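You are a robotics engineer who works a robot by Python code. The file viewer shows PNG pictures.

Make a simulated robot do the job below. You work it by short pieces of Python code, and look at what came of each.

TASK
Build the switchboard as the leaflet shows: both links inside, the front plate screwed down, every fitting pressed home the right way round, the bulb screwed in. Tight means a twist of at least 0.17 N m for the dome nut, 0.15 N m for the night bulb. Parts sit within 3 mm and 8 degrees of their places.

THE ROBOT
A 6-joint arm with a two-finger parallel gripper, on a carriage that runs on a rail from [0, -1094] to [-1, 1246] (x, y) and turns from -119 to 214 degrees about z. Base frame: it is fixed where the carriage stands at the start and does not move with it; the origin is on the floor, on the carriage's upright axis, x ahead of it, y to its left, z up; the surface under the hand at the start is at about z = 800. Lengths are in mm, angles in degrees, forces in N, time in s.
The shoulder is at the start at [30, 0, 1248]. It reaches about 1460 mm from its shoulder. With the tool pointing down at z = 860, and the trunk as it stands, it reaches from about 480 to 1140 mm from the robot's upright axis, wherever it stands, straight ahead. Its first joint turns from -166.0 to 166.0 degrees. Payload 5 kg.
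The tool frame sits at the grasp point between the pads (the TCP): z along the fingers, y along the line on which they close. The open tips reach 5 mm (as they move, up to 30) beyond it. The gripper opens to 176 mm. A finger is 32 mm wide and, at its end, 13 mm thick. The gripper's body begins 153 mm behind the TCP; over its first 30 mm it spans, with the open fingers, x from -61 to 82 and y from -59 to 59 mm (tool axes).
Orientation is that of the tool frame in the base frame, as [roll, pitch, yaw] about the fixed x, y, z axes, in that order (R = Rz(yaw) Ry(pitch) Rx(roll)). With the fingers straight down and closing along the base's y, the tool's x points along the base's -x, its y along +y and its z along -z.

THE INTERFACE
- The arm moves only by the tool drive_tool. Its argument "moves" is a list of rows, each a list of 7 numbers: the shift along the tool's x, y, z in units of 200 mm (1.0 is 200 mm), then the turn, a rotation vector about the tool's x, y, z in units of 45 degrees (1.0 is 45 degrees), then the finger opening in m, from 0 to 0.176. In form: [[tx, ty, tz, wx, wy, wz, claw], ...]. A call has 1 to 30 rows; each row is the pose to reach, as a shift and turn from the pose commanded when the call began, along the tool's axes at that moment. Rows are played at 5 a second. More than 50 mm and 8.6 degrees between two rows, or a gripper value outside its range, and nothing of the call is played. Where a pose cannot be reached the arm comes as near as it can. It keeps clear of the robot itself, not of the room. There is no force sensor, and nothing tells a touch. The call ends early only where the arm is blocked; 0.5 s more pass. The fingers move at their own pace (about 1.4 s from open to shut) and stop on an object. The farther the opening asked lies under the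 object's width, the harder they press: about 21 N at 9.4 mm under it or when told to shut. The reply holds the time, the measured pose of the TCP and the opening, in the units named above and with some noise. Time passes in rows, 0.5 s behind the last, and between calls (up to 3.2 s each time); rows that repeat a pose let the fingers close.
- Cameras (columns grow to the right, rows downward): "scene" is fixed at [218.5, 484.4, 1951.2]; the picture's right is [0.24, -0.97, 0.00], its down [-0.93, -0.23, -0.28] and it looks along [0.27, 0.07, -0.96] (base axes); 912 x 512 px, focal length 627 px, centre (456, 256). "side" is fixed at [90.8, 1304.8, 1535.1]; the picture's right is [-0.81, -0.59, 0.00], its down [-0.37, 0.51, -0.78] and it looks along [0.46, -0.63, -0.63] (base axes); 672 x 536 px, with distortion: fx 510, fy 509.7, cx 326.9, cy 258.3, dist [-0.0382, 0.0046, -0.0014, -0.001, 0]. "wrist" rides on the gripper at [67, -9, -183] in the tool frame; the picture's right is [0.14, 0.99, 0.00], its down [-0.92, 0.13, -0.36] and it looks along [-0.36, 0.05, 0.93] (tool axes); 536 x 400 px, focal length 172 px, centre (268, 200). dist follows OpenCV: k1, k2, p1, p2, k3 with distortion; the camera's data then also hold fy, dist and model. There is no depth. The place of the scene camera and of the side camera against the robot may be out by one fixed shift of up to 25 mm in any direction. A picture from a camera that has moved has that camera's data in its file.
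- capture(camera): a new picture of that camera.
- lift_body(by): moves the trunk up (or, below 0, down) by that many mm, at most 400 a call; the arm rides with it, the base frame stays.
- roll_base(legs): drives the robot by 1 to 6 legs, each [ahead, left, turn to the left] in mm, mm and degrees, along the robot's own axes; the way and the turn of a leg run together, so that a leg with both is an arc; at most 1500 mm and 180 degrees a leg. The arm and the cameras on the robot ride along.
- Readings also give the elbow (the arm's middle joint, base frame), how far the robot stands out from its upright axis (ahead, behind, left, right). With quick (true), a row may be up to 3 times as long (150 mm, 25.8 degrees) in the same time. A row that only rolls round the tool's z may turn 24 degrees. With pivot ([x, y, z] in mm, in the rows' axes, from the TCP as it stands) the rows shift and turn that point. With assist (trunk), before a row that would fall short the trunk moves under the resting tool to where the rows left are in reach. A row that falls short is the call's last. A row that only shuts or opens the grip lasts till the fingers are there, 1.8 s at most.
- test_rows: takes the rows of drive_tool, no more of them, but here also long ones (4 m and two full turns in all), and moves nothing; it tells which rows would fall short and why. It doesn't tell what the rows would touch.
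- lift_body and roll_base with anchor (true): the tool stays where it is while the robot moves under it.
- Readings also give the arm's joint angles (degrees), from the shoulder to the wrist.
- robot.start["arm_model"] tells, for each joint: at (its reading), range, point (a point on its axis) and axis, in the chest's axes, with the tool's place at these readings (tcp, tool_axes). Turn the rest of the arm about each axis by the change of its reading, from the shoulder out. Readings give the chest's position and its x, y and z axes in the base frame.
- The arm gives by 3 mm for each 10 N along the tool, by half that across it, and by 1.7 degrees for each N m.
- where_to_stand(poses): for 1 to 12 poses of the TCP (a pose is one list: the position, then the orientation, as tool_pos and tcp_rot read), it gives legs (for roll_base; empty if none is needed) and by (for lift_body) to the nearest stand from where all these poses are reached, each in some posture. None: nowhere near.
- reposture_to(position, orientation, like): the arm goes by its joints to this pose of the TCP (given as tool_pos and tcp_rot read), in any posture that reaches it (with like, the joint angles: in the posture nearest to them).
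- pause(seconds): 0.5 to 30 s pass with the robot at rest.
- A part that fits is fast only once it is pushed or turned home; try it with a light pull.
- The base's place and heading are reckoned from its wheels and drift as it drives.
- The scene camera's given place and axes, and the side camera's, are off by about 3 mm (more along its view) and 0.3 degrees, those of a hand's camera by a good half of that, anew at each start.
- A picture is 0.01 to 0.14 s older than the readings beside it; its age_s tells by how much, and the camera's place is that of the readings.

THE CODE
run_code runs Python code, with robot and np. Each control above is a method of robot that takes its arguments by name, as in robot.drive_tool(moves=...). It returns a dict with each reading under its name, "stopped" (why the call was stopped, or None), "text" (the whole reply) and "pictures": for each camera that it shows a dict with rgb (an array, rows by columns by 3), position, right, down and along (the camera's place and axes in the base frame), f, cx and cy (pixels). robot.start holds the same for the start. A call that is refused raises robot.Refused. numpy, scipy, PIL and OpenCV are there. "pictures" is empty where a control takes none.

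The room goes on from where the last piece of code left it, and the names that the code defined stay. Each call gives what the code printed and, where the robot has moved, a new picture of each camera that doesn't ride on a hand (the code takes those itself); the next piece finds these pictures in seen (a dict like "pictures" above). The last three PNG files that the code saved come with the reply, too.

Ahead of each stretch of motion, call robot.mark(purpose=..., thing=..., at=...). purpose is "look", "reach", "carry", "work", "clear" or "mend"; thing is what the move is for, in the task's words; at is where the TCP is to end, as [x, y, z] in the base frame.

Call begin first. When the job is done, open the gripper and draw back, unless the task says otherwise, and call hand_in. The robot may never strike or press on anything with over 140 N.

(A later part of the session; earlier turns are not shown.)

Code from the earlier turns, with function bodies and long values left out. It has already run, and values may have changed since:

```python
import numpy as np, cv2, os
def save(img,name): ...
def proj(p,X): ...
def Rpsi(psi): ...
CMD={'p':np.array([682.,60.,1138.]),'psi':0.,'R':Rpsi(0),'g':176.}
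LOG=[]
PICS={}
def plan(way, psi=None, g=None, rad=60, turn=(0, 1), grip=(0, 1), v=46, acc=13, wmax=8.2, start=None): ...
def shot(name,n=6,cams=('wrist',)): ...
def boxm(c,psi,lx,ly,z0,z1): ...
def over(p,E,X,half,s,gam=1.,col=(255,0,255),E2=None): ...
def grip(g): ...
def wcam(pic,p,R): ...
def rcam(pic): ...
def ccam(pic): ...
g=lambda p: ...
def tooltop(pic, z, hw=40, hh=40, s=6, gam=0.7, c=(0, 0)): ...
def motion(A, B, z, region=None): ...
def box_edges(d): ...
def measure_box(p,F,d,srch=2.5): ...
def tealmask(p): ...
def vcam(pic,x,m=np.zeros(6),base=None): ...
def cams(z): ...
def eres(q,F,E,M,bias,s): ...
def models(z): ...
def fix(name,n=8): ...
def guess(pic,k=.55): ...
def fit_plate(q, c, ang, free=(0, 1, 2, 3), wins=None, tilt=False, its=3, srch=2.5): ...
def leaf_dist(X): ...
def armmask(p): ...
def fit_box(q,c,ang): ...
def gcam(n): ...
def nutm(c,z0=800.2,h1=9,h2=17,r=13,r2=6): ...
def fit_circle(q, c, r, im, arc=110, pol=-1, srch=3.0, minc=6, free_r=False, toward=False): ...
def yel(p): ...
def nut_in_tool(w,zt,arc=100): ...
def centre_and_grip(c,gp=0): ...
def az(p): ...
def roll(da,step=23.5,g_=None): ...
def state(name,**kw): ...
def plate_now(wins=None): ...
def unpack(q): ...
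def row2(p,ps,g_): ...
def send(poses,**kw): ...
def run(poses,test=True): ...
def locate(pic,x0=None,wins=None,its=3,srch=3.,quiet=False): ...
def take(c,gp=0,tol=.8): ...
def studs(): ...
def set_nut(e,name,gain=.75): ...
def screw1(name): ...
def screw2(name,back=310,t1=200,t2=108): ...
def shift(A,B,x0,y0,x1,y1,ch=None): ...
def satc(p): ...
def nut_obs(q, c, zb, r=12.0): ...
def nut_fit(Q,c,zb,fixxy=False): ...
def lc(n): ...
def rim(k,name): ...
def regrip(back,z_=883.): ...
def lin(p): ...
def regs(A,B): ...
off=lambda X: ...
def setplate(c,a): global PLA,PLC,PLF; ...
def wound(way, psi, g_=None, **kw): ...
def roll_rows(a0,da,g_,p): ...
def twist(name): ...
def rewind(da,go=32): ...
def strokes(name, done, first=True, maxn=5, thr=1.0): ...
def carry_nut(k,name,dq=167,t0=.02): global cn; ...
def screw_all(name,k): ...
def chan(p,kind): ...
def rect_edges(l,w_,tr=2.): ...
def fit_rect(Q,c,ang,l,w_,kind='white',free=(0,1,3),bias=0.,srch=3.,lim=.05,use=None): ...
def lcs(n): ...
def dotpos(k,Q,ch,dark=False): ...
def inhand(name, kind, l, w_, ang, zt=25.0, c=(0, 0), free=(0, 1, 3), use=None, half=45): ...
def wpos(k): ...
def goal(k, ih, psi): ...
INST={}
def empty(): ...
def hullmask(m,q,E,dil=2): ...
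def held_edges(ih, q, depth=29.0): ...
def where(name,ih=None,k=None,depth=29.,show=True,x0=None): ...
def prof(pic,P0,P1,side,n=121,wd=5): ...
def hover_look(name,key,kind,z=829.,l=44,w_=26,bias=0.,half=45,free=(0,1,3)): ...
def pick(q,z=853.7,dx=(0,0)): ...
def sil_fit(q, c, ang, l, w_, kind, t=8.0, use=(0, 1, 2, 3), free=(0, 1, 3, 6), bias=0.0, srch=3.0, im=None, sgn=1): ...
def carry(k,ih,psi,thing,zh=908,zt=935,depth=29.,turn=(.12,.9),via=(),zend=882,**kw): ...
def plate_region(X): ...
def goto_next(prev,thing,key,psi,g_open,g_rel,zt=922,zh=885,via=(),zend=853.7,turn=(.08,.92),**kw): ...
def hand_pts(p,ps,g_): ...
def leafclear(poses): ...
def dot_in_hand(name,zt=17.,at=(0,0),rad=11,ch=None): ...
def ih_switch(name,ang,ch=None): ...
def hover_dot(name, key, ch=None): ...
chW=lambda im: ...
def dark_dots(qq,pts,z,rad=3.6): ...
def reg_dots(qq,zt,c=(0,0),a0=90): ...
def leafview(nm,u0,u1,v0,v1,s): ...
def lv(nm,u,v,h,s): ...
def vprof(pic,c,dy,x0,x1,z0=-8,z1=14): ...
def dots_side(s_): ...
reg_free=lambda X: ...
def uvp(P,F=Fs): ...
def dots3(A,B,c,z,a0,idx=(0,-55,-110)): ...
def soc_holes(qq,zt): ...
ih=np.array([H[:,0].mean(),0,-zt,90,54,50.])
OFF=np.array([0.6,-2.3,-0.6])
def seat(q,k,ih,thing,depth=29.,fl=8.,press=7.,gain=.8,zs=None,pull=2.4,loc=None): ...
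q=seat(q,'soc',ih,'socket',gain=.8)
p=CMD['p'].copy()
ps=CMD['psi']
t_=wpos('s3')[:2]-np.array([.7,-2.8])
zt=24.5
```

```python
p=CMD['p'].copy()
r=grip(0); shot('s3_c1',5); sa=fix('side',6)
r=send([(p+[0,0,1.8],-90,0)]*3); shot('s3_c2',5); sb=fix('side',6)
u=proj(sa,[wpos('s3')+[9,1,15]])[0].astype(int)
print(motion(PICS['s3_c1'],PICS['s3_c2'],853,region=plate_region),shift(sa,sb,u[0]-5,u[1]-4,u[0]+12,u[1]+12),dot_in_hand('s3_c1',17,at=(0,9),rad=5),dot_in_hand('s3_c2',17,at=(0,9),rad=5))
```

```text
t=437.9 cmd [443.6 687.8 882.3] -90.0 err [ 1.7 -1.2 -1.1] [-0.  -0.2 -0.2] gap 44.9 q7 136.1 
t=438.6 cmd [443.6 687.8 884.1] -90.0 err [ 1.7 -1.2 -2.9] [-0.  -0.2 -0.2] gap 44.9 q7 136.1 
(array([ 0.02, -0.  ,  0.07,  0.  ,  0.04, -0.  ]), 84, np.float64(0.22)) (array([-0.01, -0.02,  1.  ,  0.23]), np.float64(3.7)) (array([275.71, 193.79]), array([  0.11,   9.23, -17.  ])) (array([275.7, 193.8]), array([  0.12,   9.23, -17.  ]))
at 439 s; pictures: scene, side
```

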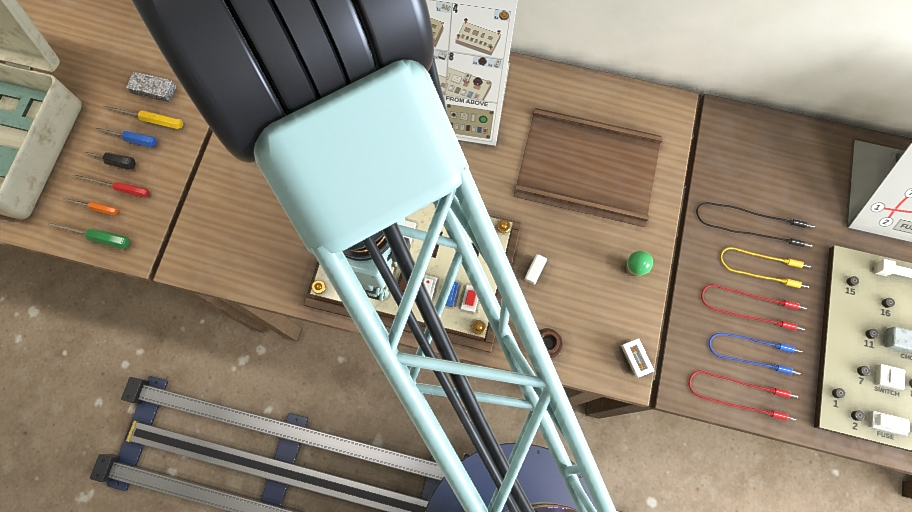

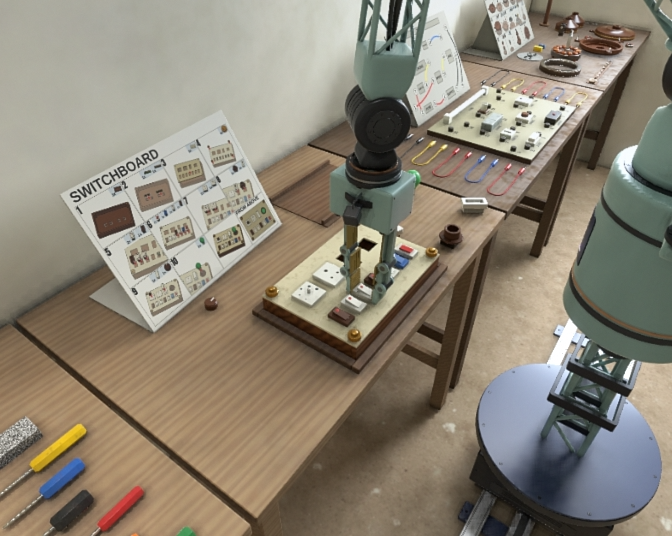

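```python
robot.mark(purpose='clear',thing='white switch',at=[444,688,906])
r=send([(p,-90,0),(p,-90,54)])
t_=np.array([528.9,683.3])
robot.mark(purpose='work',thing='socket',at=[528.9,683.3,886.5])
r=run(plan([[p[0],p[1],906],[t_[0],t_[1],906],[t_[0],t_[1],889]],g=24,rad=20,grip=(.25,.55),v=26,acc=10))
p=CMD['p'].copy()
shot('soc_f0',5); sf0=fix('side',8); print(r['finger_gap'])
save(np.hstack([over(sf0,[],wpos('soc')+[0,0,15],32,10,.7),over(gcam('soc_f0'),[],wpos('soc')+[0,0,15],40,8,.7)]),'a.png')
if abs(r['finger_gap']-24)<2:
    r=send([(np.r_[p[:2],z_],-90,24) for z_ in(886,883,881,881)]); shot('soc_f1',5); sf1=fix('side',8)
    print('20N',motion(PICS['soc_f0'],PICS['soc_f1'],852,region=plate_region))
    r=send([(np.r_[p[:2],z_],-90,24) for z_ in(876,871,867,864,863,863,863)]); shot('soc_f2',5); sf2=fix('side',8)
    print('80N',motion(PICS['soc_f1'],PICS['soc_f2'],852,region=plate_region))
    u=proj(sf1,[wpos('soc')+[-12,26,5]])[0].astype(int); print(u,shift(sf1,sf2,u[0]-12,u[1]-8,u[0]+10,u[1]+6))
    save(np.hstack([over(s_,[],wpos('soc')+[0,0,15],32,10,.7) for s_ in(sf1,sf2)]),'b.png')
```

```text
t=439.3 cmd [443.6 687.8 882.3] -90.0 err [ 0.7  1.2 -0.2] [-0.1 -0.2 -0.2] gap 54.1 q7 136.9 
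t=441.2 cmd [528.9 683.3 889. ] -90.0 err [ 1.6  0.8 -1.1] [ 0.   0.1 -0.2] gap 24.6 q7 128.6 
24.6
t=442.3 cmd [528.9 683.3 881. ] -90.0 err [ 1.9 -0.2  6.2] [ 0.1 -0.  -0.2] gap 24.6 q7 128.6 
20N (array([-0.21, -0.28, -1.44,  0.02, -0.1 ,  0.05]), 89, np.float64(0.86))
t=443.8 cmd [528.9 683.3 863. ] -90.0 err [ 2.1 -0.2 23.9] [ 0.1  0.1 -0.2] gap 25.4 q7 128.3 
80N (array([ 0.04, -0.15, -0.15,  0.15, -0.32, -0.01]), 82, np.float64(1.51))
[328 283] (array([0.02, 0.05, 0.97, 2.97]), np.float64(2.6))
at 444 s; pictures: scene, side, a.png, b.png
```

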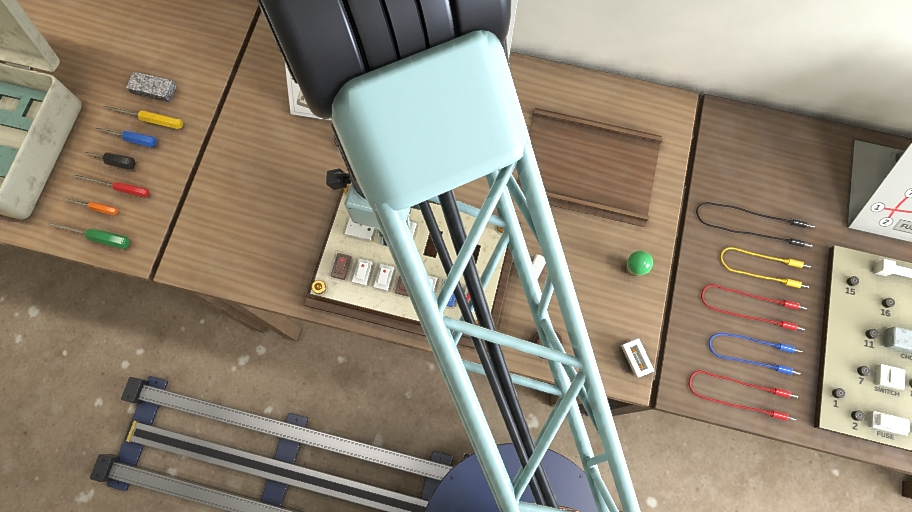

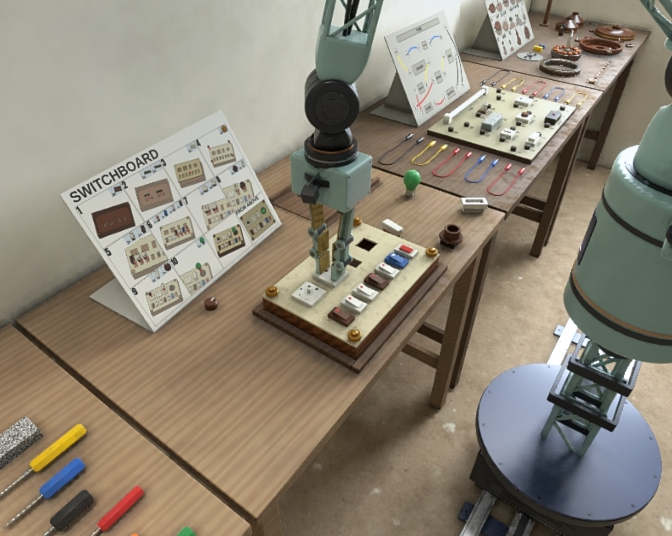

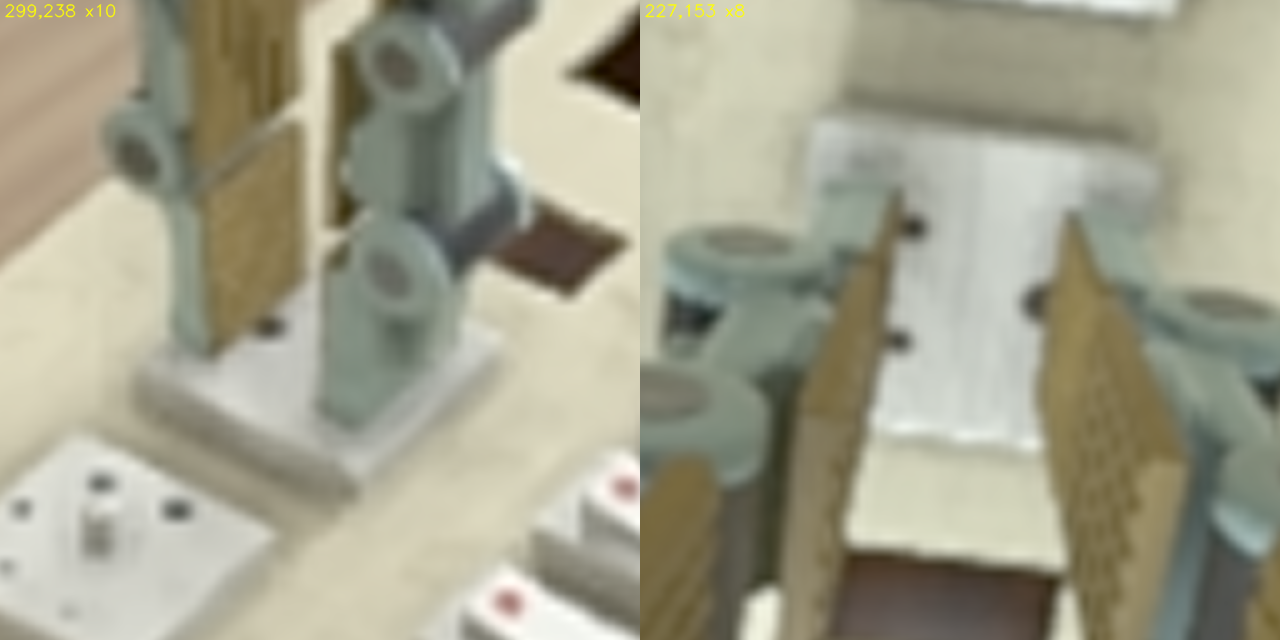

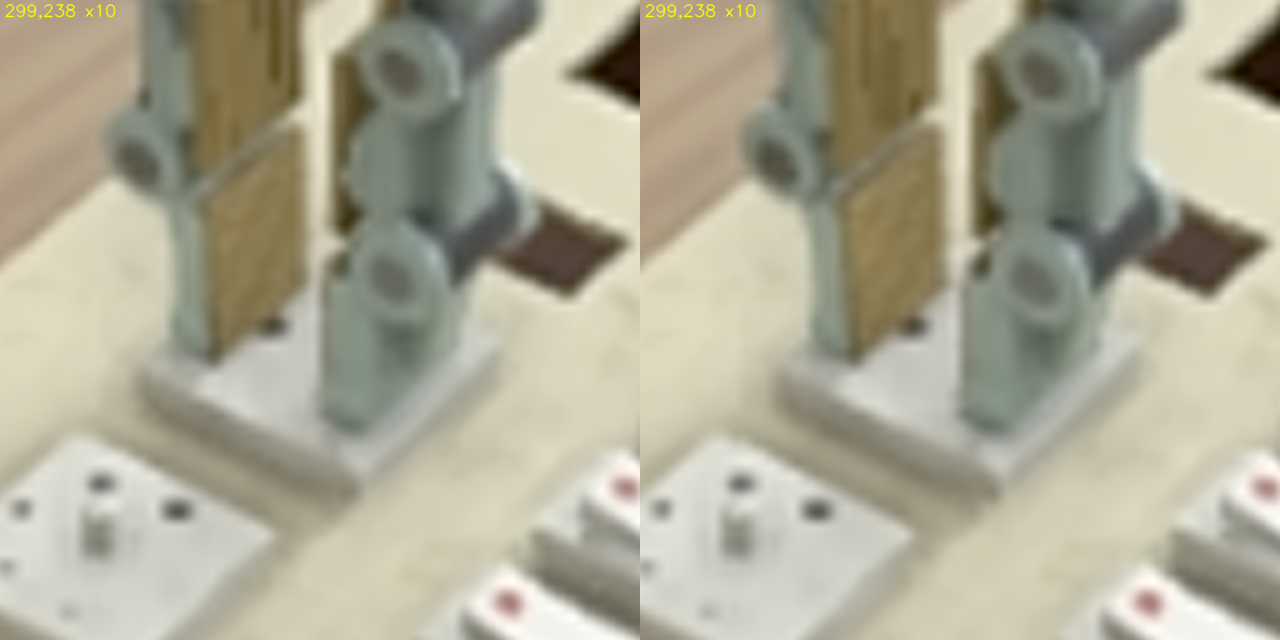

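```python
robot.mark(purpose='mend',thing='socket',at=[529,683,882.3])
r=send([(np.r_[p[:2],z_],-90,24) for z_ in(872,883,891)]+[(np.r_[p[:2],891],-90,64)]+[(np.r_[p[:2],z_],-90,64) for z_ in(886,882.3)]+[(np.r_[p[:2],882.3],-90,0)])
shot('soc_r0',5); sa=fix('side',8); print(soc_holes(wcam(PICS['soc_r0'],np.zeros(3),Rpsi(0)),24.4))
r=send([(np.r_[p[:2],883.9],-90,0)]*3); shot('soc_r1',5); sb=fix('side',8)
print(motion(PICS['soc_r0'],PICS['soc_r1'],852,region=plate_region),shift(sa,sb,u[0]-12,u[1]-8,u[0]+6,u[1]+6))
```

```text
t=446.7 cmd [528.9 683.3 882.3] -90.0 err [ 1.  -1.4  0.9] [ 0.1  0.1 -0.1] gap 54.7 q7 128.2 
[[ -0.16  12.29]
 [ -9.9  -10.05]
 [  9.58  -9.96]]
t=447.4 cmd [528.9 683.3 883.9] -90.0 err [ 2.4  1.  -1.1] [ 0.1  0.1 -0.1] gap 54.7 q7 128.1 
(array([-0.08, -0.  ,  0.95,  0.05, -0.15,  0.03]), 78, np.float64(0.82)) (array([-0.04, -0.24,  0.97,  8.34]), np.float64(5.2))
at 447 s; pictures: scene, side
```

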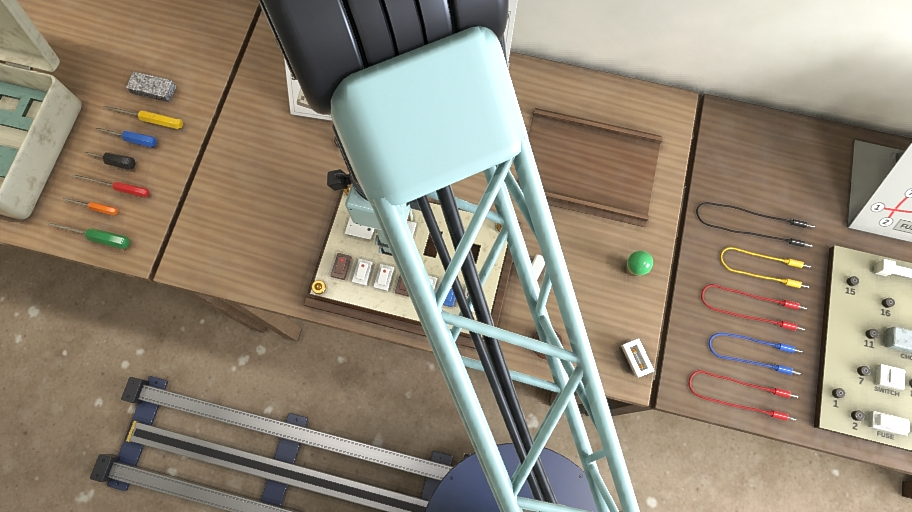

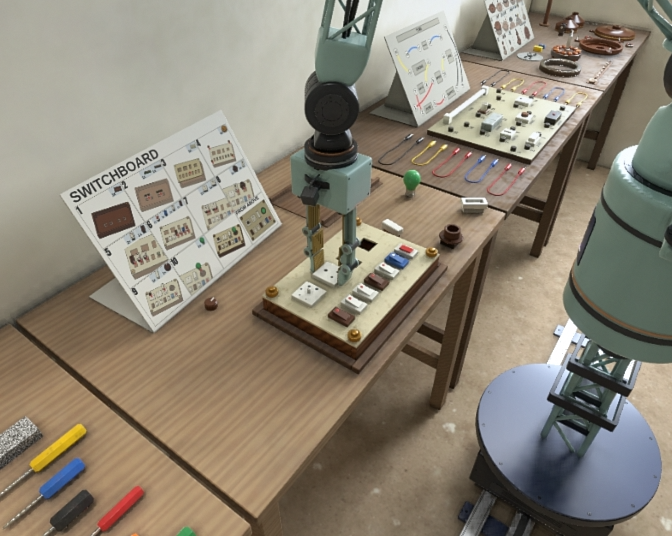

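```python
robot.mark(purpose='mend',thing='socket',at=[529,683,882])
del INST['soc']
ih=np.array([-.16,0,-24.4,90,54,50.])
r=run(plan([[p[0],p[1],910]],v=12,acc=6))
q=where('soc_h2',ih,'soc'); sa=fix('side',10)
E=boxm(wpos('soc')+[0,1,0],0,50.4,46.1,849.2,849.2)
save(np.hstack([over(sa,[],wpos('soc')+[0,0,15],26,12,.55),over(sa,E,wpos('soc')+[0,0,15],26,12,.55,E2=[e+[0,1,0] for e in held_edges(ih,q)])]),'b.png')
```

```text
t=448.9 cmd [528.9 683.3 910. ] -90.0 err [ 1.3 -2.2 -1.2] [ 0.1  0.1 -0.1] gap 54.7 q7 128.2 
located [ 0.65 -3.4  -0.47  0.06  0.31 -0.22] 102 0.32
   true tcp [529.55 679.9  909.53] twist -0.22
   part foot [529.26 680.12 856.13] top [529.41 680.09 885.13] -> move by [0.11 0.65] turn by 0.09
at 449 s; pictures: scene, side, a.png, b.png
```

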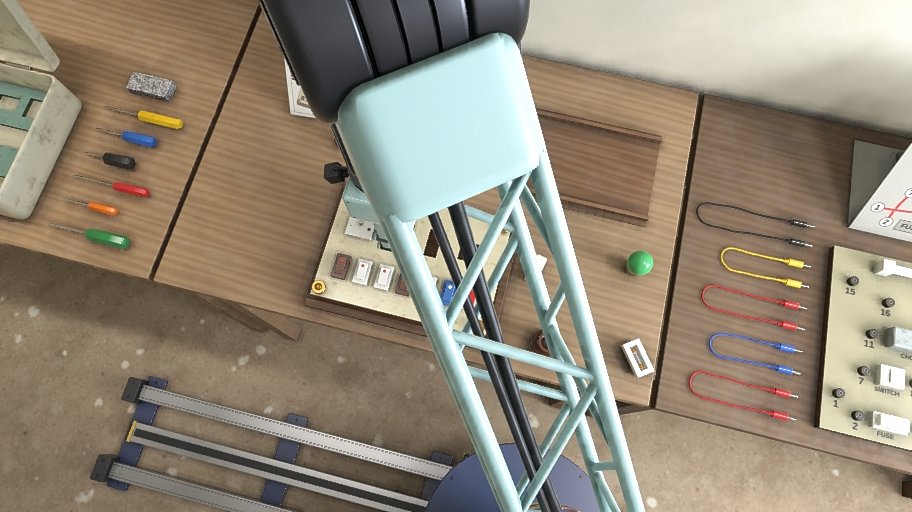

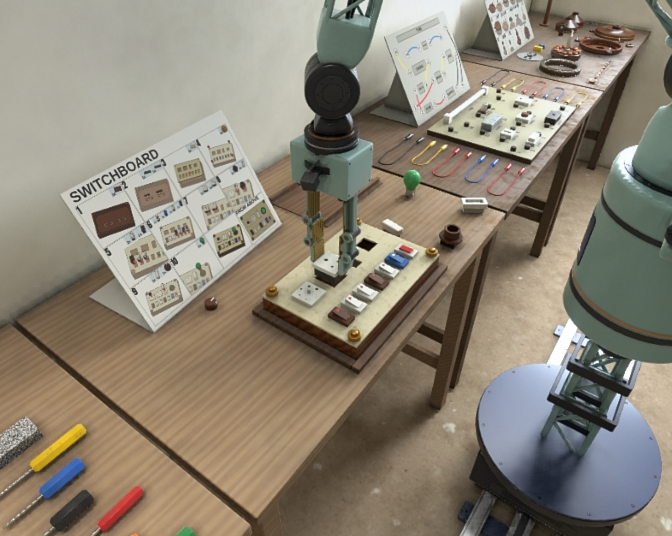

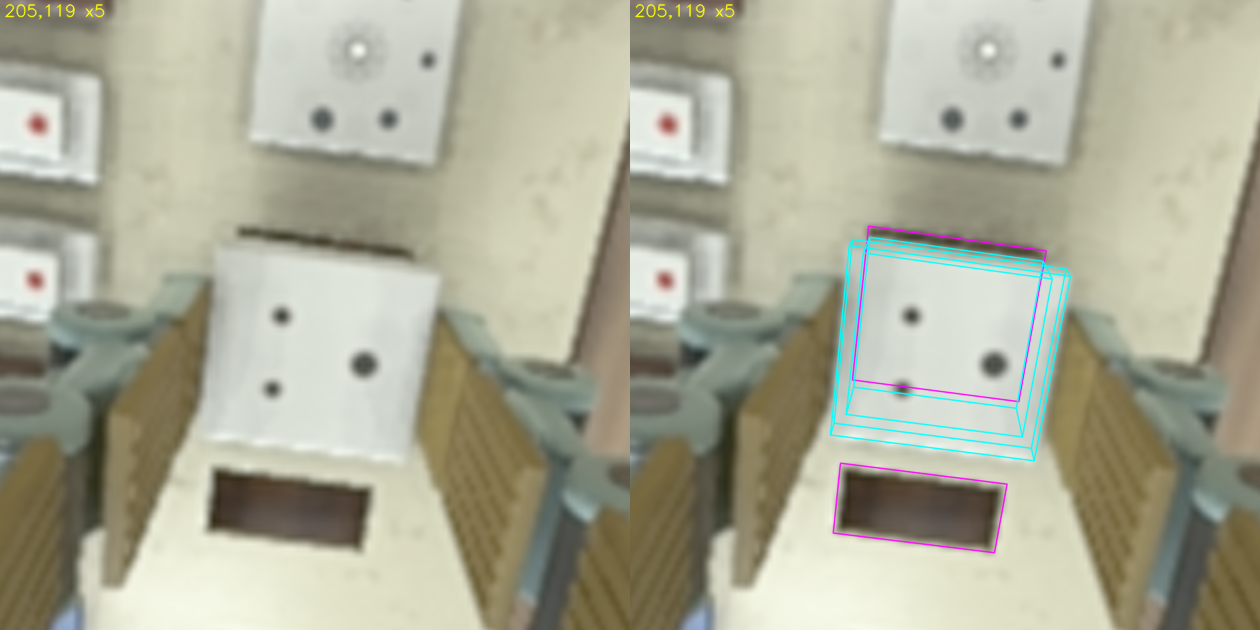

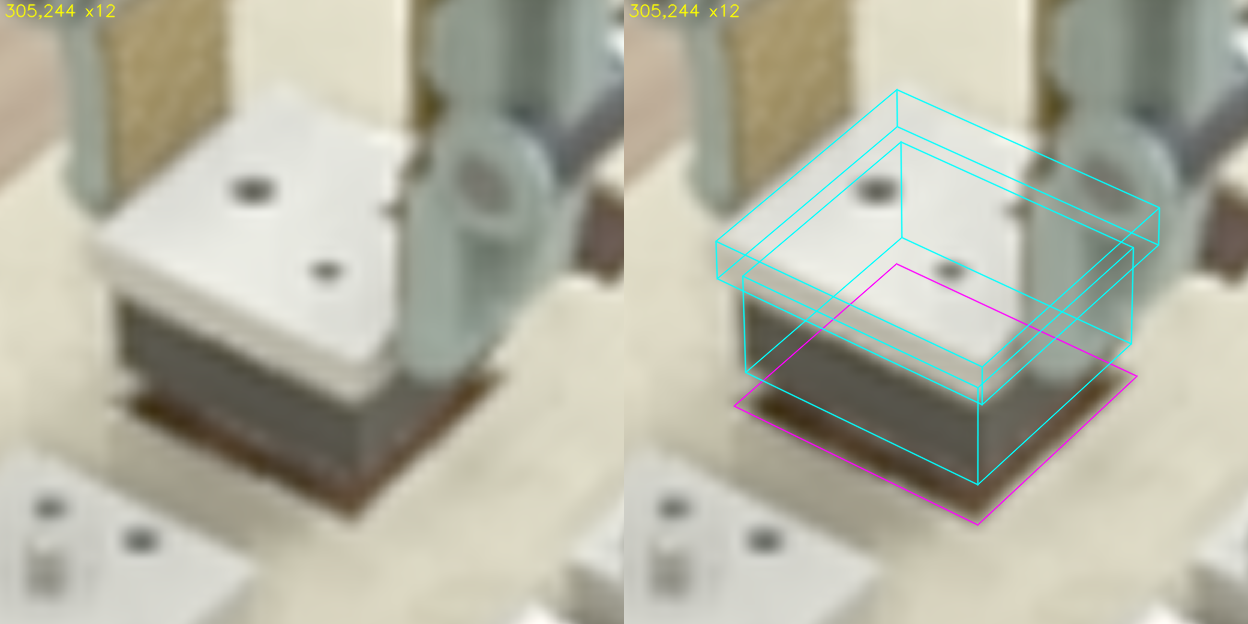

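```python
p=CMD['p']+np.r_[.8*q['err'],0]
robot.mark(purpose='work',thing='socket',at=[round(p[0],1),round(p[1],1),882])
r=send([(np.r_[p[:2],z_],-90,0) for z_ in(908,905,901,897)])
assert r['tool_pos'][2]-897<2.6
r=send([(np.r_[p[:2],z_],-90,0) for z_ in(892,887,882,878,876,876,876)])
q1=where('soc_p2',ih,'soc'); sa=fix('side',8); zn=q1['tp'][2]+.4
r=send([(np.r_[p[:2],z_],-90,0) for z_ in(879,zn-.5,zn+.6,zn+1.3,zn+1.3,zn+1.3)])
q2=where('soc_t2',ih,'soc'); sb=fix('side',8)
print(motion(PICS['soc_p2'],PICS['soc_t2'],852,region=plate_region),shift(sa,sb,u[0]-12,u[1]-8,u[0]+6,u[1]+6))
```

```text
t=450.2 cmd [529.  683.8 897. ] -90.0 err [ 2.1 -1.   0.5] [ 0.1  0.2 -0.1] gap 54.7 q7 128.1 
t=451.8 cmd [529.  683.8 876. ] -90.0 err [ 1.  -0.9  6.5] [ 0.   0.1 -0.1] gap 54.7 q7 128.7 
located [ 1.42 -3.24  5.09 -0.12  0.9  -0.13] 97 0.35
   true tcp [530.4  680.58 881.09] twist -0.13
   part foot [529.56 680.62 827.7 ] top [530.02 680.68 856.69] -> move by [-0.19  0.14] turn by -0.01
t=453.1 cmd [529.  683.8 882.8] -90.0 err [ 1.  -0.9 -0.3] [ 0.   0.1 -0.1] gap 54.7 q7 128.4 
located [ 1.33 -3.25 -1.7  -0.09  0.87 -0.13] 97 0.36
   true tcp [530.32 680.57 881.09] twist -0.13
   part foot [529.5  680.64 827.69] top [529.95 680.69 856.69] -> move by [-0.14  0.12] turn by 0.0
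(array([ 0.1 ,  0.  , -0.06,  0.01,  0.22, -0.03]), 87, np.float64(0.74)) (array([ 0.  , -0.03,  0.99,  2.15]), np.float64(1.7))
at 453 s; pictures: scene, side, a.png
```

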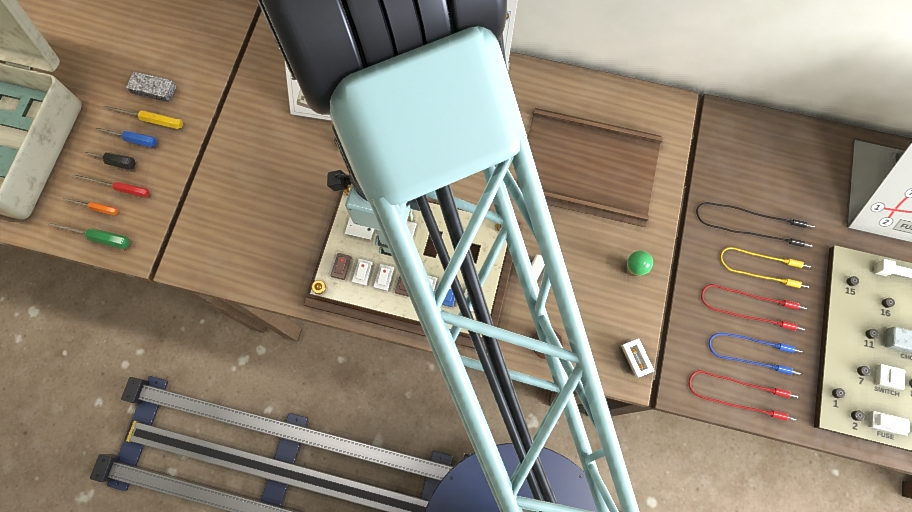

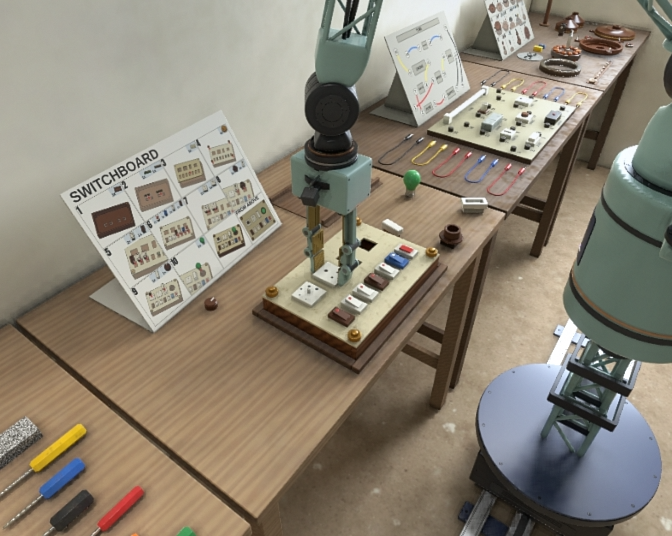

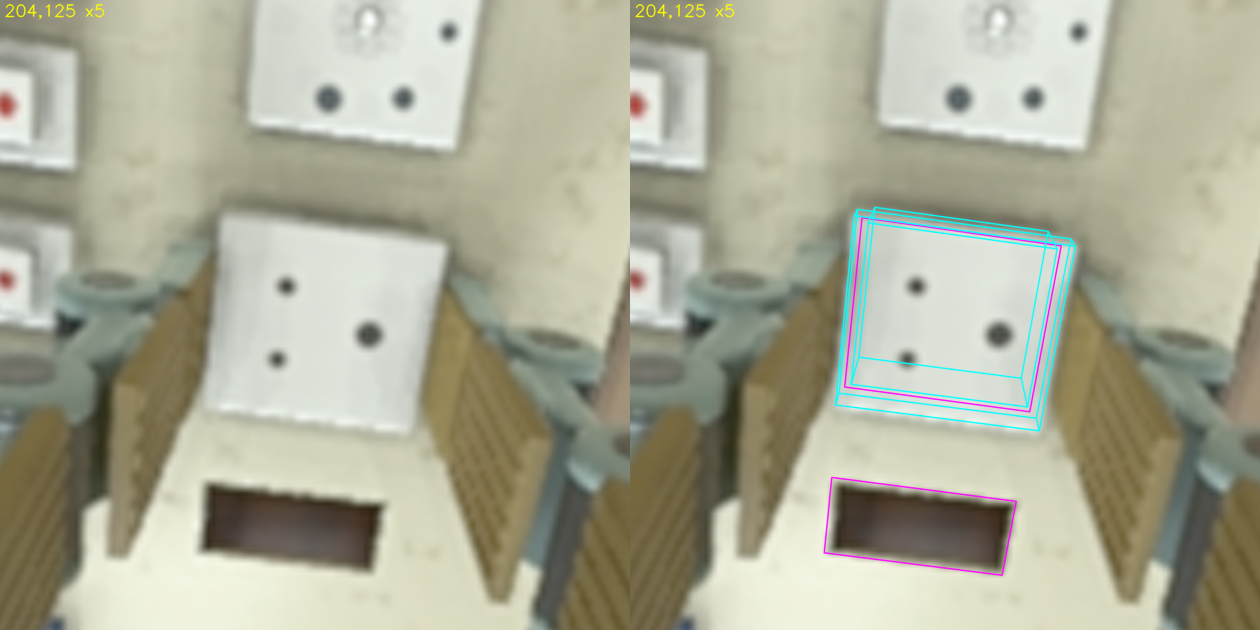

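```python
r=send([(np.r_[p[:2],883.9],-90,0)]*4)
shot('soc_t3',5); sb=fix('side',8)
print(motion(PICS['soc_p2'],PICS['soc_t3'],852,region=plate_region),shift(sa,sb,u[0]-12,u[1]-8,u[0]+6,u[1]+6))
print(motion(PICS['soc_r0'],PICS['soc_p2'],852,region=plate_region))
```

```text
t=454.0 cmd [529.  683.8 883.9] -90.0 err [ 1.  -0.9 -1.4] [ 0.   0.1 -0.1] gap 54.7 q7 128.4 
(array([ 0.  , -0.05,  0.01,  0.09, -0.04,  0.  ]), 87, np.float64(0.51)) (array([ 0.  , -0.03,  0.99,  2.37]), np.float64(1.8))
(array([-0.41, -0.11, -0.31, -0.11, -0.16,  0.08]), 78, np.float64(0.95))
at 454 s; pictures: scene, side
```

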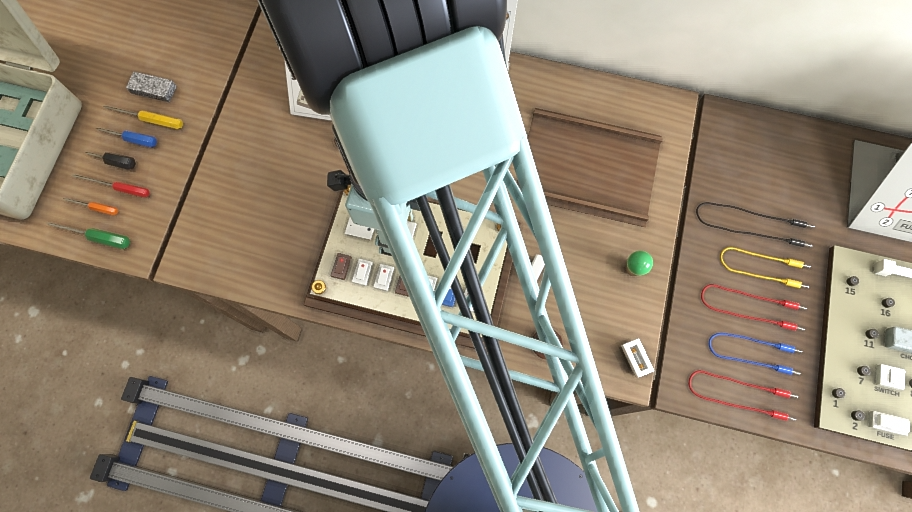

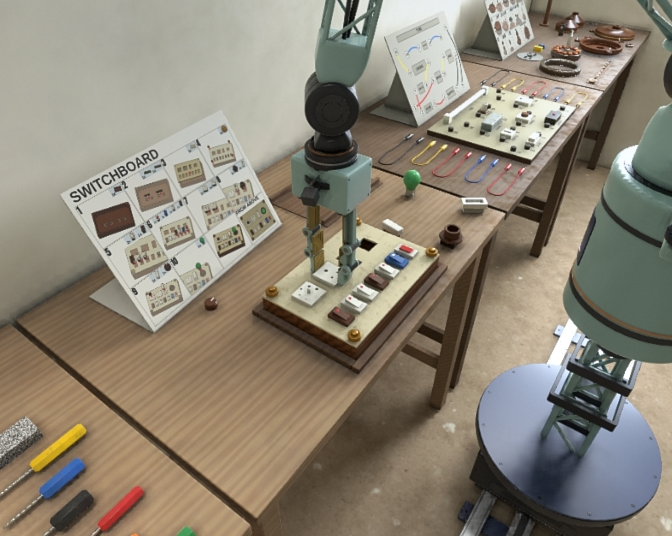

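```python
INST['soc']=(54,50,9)
for a_,b_ in(('lg_p','lg_s2'),('lb_p','lb_s')):
    print(a_,PICS[a_]['cmd']['p'],motion(PICS[a_],PICS[b_],808,region=lambda X:(abs(X[:,0]-494)<95)&(abs(X[:,1]-645)<145)))
robot.mark(purpose='clear',thing='socket',at=[529,684,906])
r=send([(np.r_[p[:2],882.3],-90,0),(np.r_[p[:2],882.3],-90,64)])
def swpos(k,dy=0): return wpos(k)[:2]-np.array([.7,-2.8])+[0,dy]
t_=swpos('s1',-5.5)
robot.mark(purpose='mend',thing='brown switch',at=[round(t_[0],1),round(t_[1],1),882.8])
r=run(plan([[p[0],p[1],906],[t_[0],t_[1],906],[t_[0],t_[1],889]],g=54,rad=20,grip=(.3,.6),v=30,acc=10))
w=shot('s1_c0',5); print(dot_in_hand('s1_c0',23.5,at=(-5.5,9),rad=5))
qq=gcam('s1_c0'); E=[]
for sx in(1,-1): E+=boxm([t_[0]+.7+sx*33.5,t_[1]-2.8],0,13,35,854,854)
save(np.hstack([over(qq,[],wpos('s1'),63,5,.7),over(qq,E,wpos('s1'),63,5,.7)]),'a.png')
```

```text
lg_p [480.2 585.  854. ] (array([ 0.74, -0.68, -0.59, -1.71, -0.71, -1.34]), 1, np.float64(0.0))
lb_p [482.8 705.4 854. ] (array([ 1.87,  1.79, -2.19, -2.22,  2.87,  0.44]), 2, np.float64(0.0))
t=454.7 cmd [529.  683.8 882.3] -90.0 err [ 1.1 -0.9  0.4] [ 0.   0.1 -0.1] gap 63.9 q7 128.4 
t=456.6 cmd [443.8 762.3 889. ] -90.0 err [ 1.2  0.4 -0.2] [-0.  -0.1 -0.2] gap 54.1 q7 140.3 
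(array([276.43, 188.36]), array([ -4.89,   9.65, -23.5 ]))
at 457 s; pictures: scene, side, a.png
```

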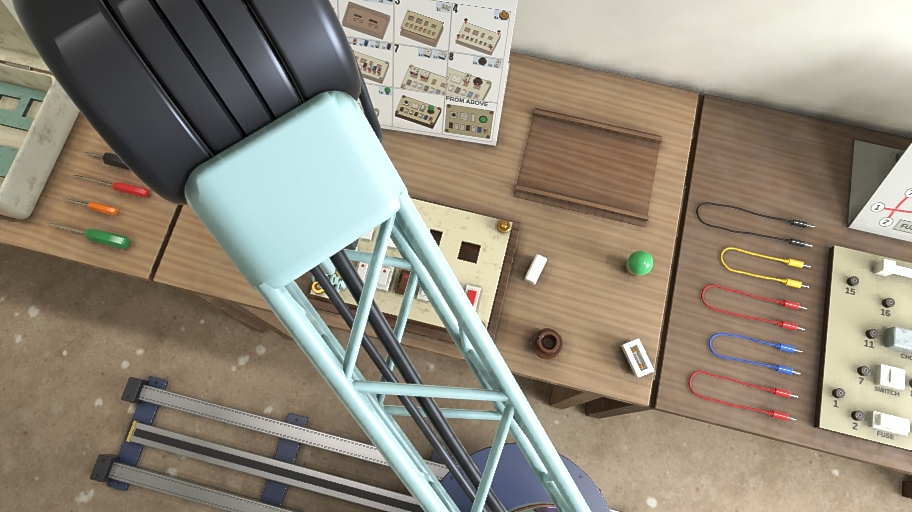

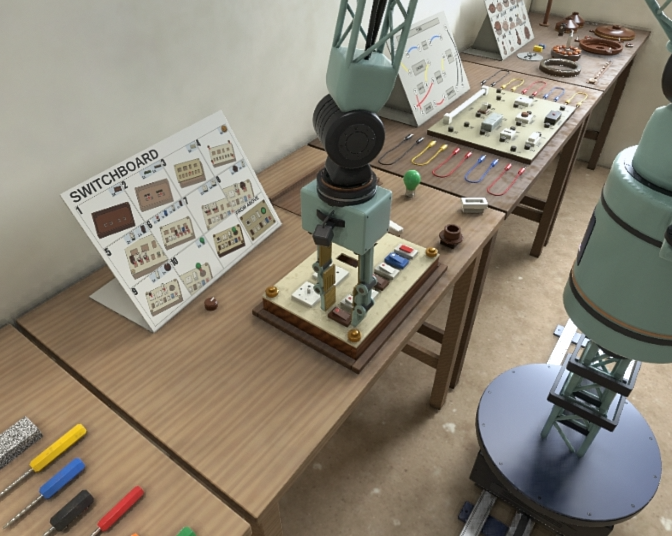

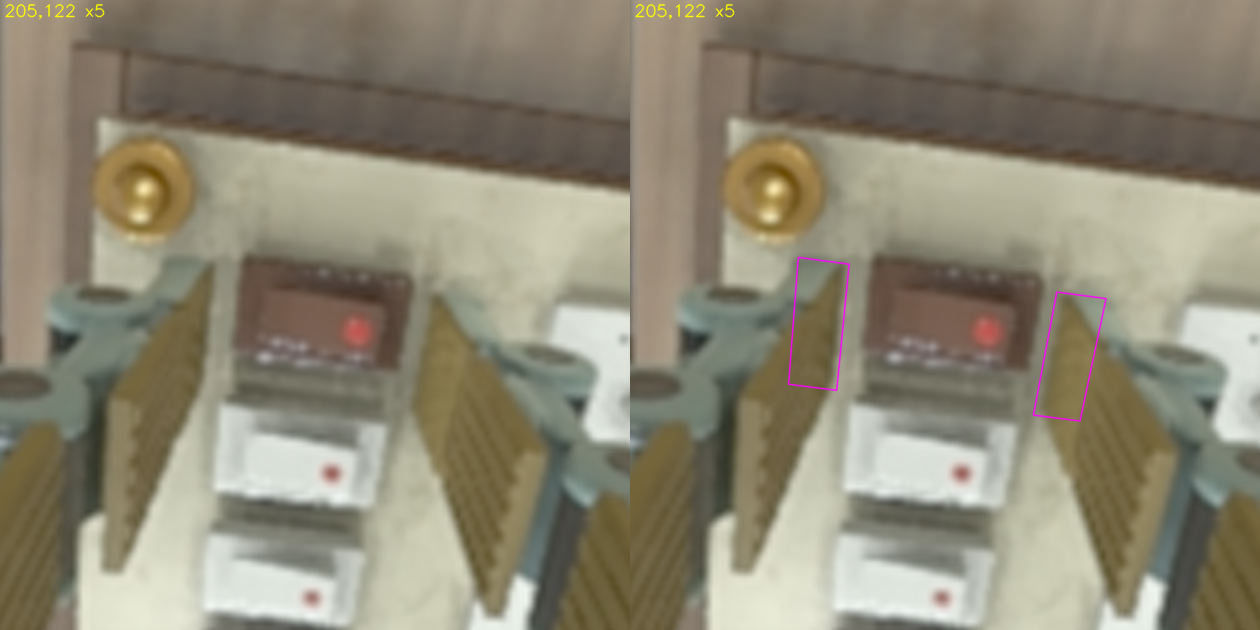

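```python
def tug(name,up=1.6):
    p=CMD['p'].copy(); ps=CMD['psi']; grip(0); shot(name+'_c1',4)
    r=send([(p+[0,0,up],ps,0)]*4); shot(name+'_c2',4)
    m=motion(PICS[name+'_c1'],PICS[name+'_c2'],853,region=plate_region); print(name,'rise',m)
    return m[0][2]<.35,p
def slide_to(k,thing,dy=0,dx=0):
    p=CMD['p'].copy(); send([(np.r_[p[:2],882.8],-90,0),(np.r_[p[:2],882.8],-90,54)])
    t_=swpos(k,dy)+[dx,0]; robot.mark(purpose='mend',thing=thing,at=[round(t_[0],1),round(t_[1],1),882.8])
    r=run(plan([[t_[0],t_[1],882.8]],v=24,acc=10)); shot(k+'_c0',4)
    if k!='s7':
        d=dot_in_hand(k+'_c0',17.4,at=(dy,9),rad=5,ch=chW if k=='s6' else None)[1]; print(k,'dot',d); return d[1]-8.95
    return 0
p=CMD['p']+[.6,0,0]
r=send([(np.r_[p[:2],z_],-90,54) for z_ in(886,882.8)])
ok,p=tug('s1')
if ok:
    e=slide_to('s2','white switch',dx=.3)
    if abs(e)<.8: ok,p=tug('s2')
```

```text
t=457.3 cmd [444.4 762.3 882.8] -90.0 err [ 1.2  0.3 -0.1] [ 0.1 -0.  -0.2] gap 54.1 q7 139.2 
t=458.4 cmd [444.4 762.3 882.8] -90.0 err [ 1.3  0.2 -0.2] [ 0.1 -0.1 -0.2] gap 45.0 q7 139.3 
t=459.3 cmd [444.4 762.3 884.4] -90.0 err [ 1.3  0.2 -1.8] [ 0.1 -0.1 -0.2] gap 44.9 q7 139.3 
s1 rise (array([-0.1 , -0.08, -0.16, -0.01, -0.13,  0.06]), 58, np.float64(0.84))
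t=460.2 cmd [444.4 762.3 882.8] -90.0 err [ 1.3  0.3 -0.1] [ 0.1 -0.1 -0.2] gap 54.4 q7 139.3 
t=461.4 cmd [444.  727.8 882.8] -90.0 err [ 0.9 -1.2 -0.5] [ 0.2 -0.1 -0.2] gap 54.4 q7 136.4 
s2 dot [  0.09   8.95 -17.4 ]
t=462.5 cmd [444.  727.8 882.8] -90.0 err [ 0.9 -0.9 -0.6] [ 0.2 -0.1 -0.2] gap 44.8 q7 136.8 
t=463.4 cmd [444.  727.8 884.4] -90.0 err [ 0.9 -0.9 -2.1] [ 0.1 -0.1 -0.2] gap 44.8 q7 136.8 
s2 rise (array([-0.04, -0.04,  0.04,  0.06,  0.  ,  0.04]), 69, np.float64(0.62))
at 463 s; pictures: scene, side
```

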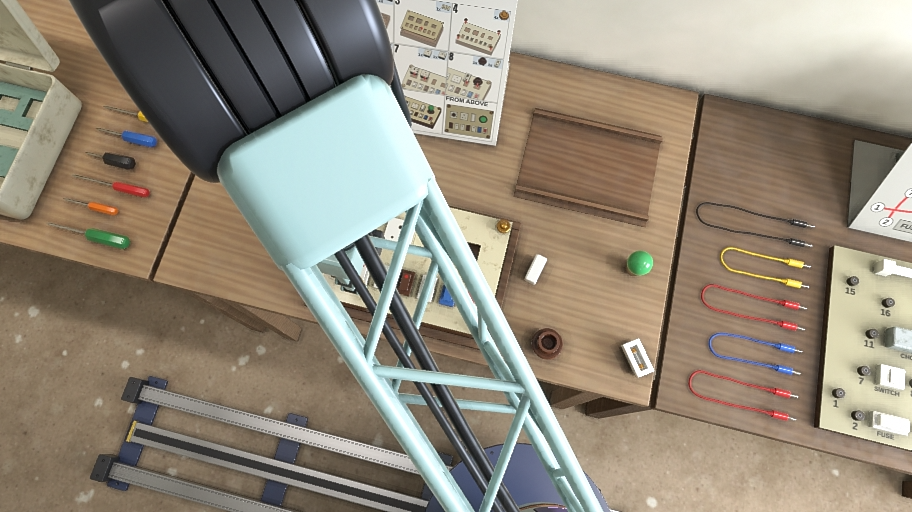

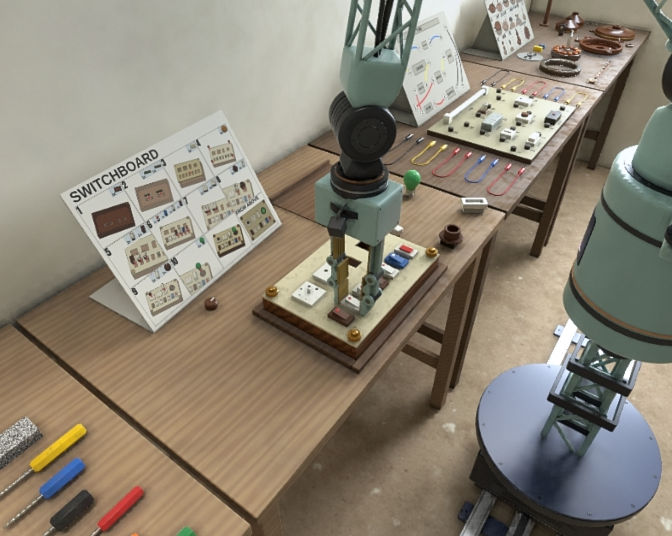

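```python
for k_,th,dy in(('s4','brown switch',0),('s5','white switch',0),('s6','blue switch',0),('s7','indicator',5.5)):
    e=slide_to(k_,th,dy=dy,dx=.3)
    if abs(e)>.7: send([(CMD['p']+[e,0,0],-90,54)]*2)
    ok,p=tug(k_)
    if not ok: break
save(over(gcam(k_+'_c2'),[],wpos(k_),63,8,.7),'a.png')
```

```text
t=464.3 cmd [444.  727.8 882.8] -90.0 err [ 0.9 -0.8 -0.5] [ 0.2 -0.1 -0.2] gap 53.9 q7 136.7 
t=465.8 cmd [443.8 647.8 882.8] -90.0 err [-0.5 -0.3  0.2] [ 0.3 -0.1 -0.1] gap 53.9 q7 128.6 
s4 dot [  1.18   9.77 -17.4 ]
t=466.4 cmd [444.6 647.8 882.8] -90.0 err [-0.4  1.1  0.6] [-0.  -0.1 -0.2] gap 53.9 q7 130.0 
t=467.5 cmd [444.6 647.8 882.8] -90.0 err [-0.5  1.   0.6] [-0.  -0.1 -0.2] gap 44.7 q7 129.8 
t=468.4 cmd [444.6 647.8 884.4] -90.0 err [-0.5  1.1 -1. ] [-0.  -0.1 -0.2] gap 44.7 q7 129.8 
s4 rise (array([-0.  , -0.01, -0.04,  0.02, -0.01, -0.  ]), 95, np.float64(0.31))
t=469.3 cmd [444.6 647.8 882.8] -90.0 err [ 0.5 -0.5 -1.9] [-0.  -0.1 -0.2] gap 54.1 q7 129.8 
t=470.6 cmd [443.7 607.8 882.8] -90.0 err [ 0.9 -0.8  0.1] [ 0.2 -0.2 -0.2] gap 54.1 q7 126.6 
s5 dot [  0.21   8.62 -17.4 ]
t=471.7 cmd [443.7 607.8 882.8] -90.0 err [ 1.5 -0.4 -0.8] [ 0.2 -0.2 -0.2] gap 44.9 q7 126.4 
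t=472.6 cmd [443.7 607.8 884.4] -90.0 err [ 1.7 -0.7 -2.3] [ 0.2 -0.2 -0.2] gap 44.9 q7 126.5 
s5 rise (array([-0.02, -0.02,  0.09,  0.  , -0.02, -0.04]), 112, np.float64(0.43))
t=473.3 cmd [443.7 607.8 882.8] -90.0 err [ 1.6 -0.8 -0.6] [ 0.3 -0.2 -0.2] gap 53.9 q7 126.3 
t=474.5 cmd [443.6 567.8 882.8] -90.0 err [ 1.2 -0.1 -1.1] [ 0.4 -0.2 -0.2] gap 53.9 q7 125.7 
s6 dot [  1.17   9.73 -17.4 ]
t=475.1 cmd [444.4 567.8 882.8] -90.0 err [ 0.2  0.  -0.1] [ 0.1 -0.1 -0.2] gap 53.9 q7 124.6 
t=476.1 cmd [444.4 567.8 882.8] -90.0 err [ 0.  -0.1  0. ] [ 0.1 -0.2 -0.2] gap 44.9 q7 123.8 
t=477.0 cmd [444.4 567.8 884.4] -90.0 err [ 0.  -0.1 -1.6] [ 0.2 -0.2 -0.2] gap 44.9 q7 124.0 
s6 rise (array([-0.  ,  0.  ,  0.06, -0.02,  0.01, -0.  ]), 119, np.float64(0.33))
t=477.8 cmd [444.4 567.8 882.8] -90.0 err [ 0.6 -1.1  0.3] [-0.  -0.1 -0.3] gap 54.0 q7 125.3 
t=479.1 cmd [443.5 533.3 882.8] -90.0 err [-0.   0.1  1.1] [ 0.1 -0.1 -0.3] gap 54.0 q7 122.3 
t=480.1 cmd [443.5 533.3 882.8] -90.0 err [ 0.9 -0.2 -0.9] [ 0.3 -0.4 -0.1] gap 44.7 q7 121.2 
t=481.0 cmd [443.5 533.3 884.4] -90.0 err [ 0.9 -0.2 -2.4] [ 0.2 -0.3 -0.1] gap 44.7 q7 121.4 
s7 rise (array([ 0.08,  0.02, -0.03,  0.01,  0.07,  0.01]), 118, np.float64(0.69))
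at 481 s; pictures: scene, side, a.png
```

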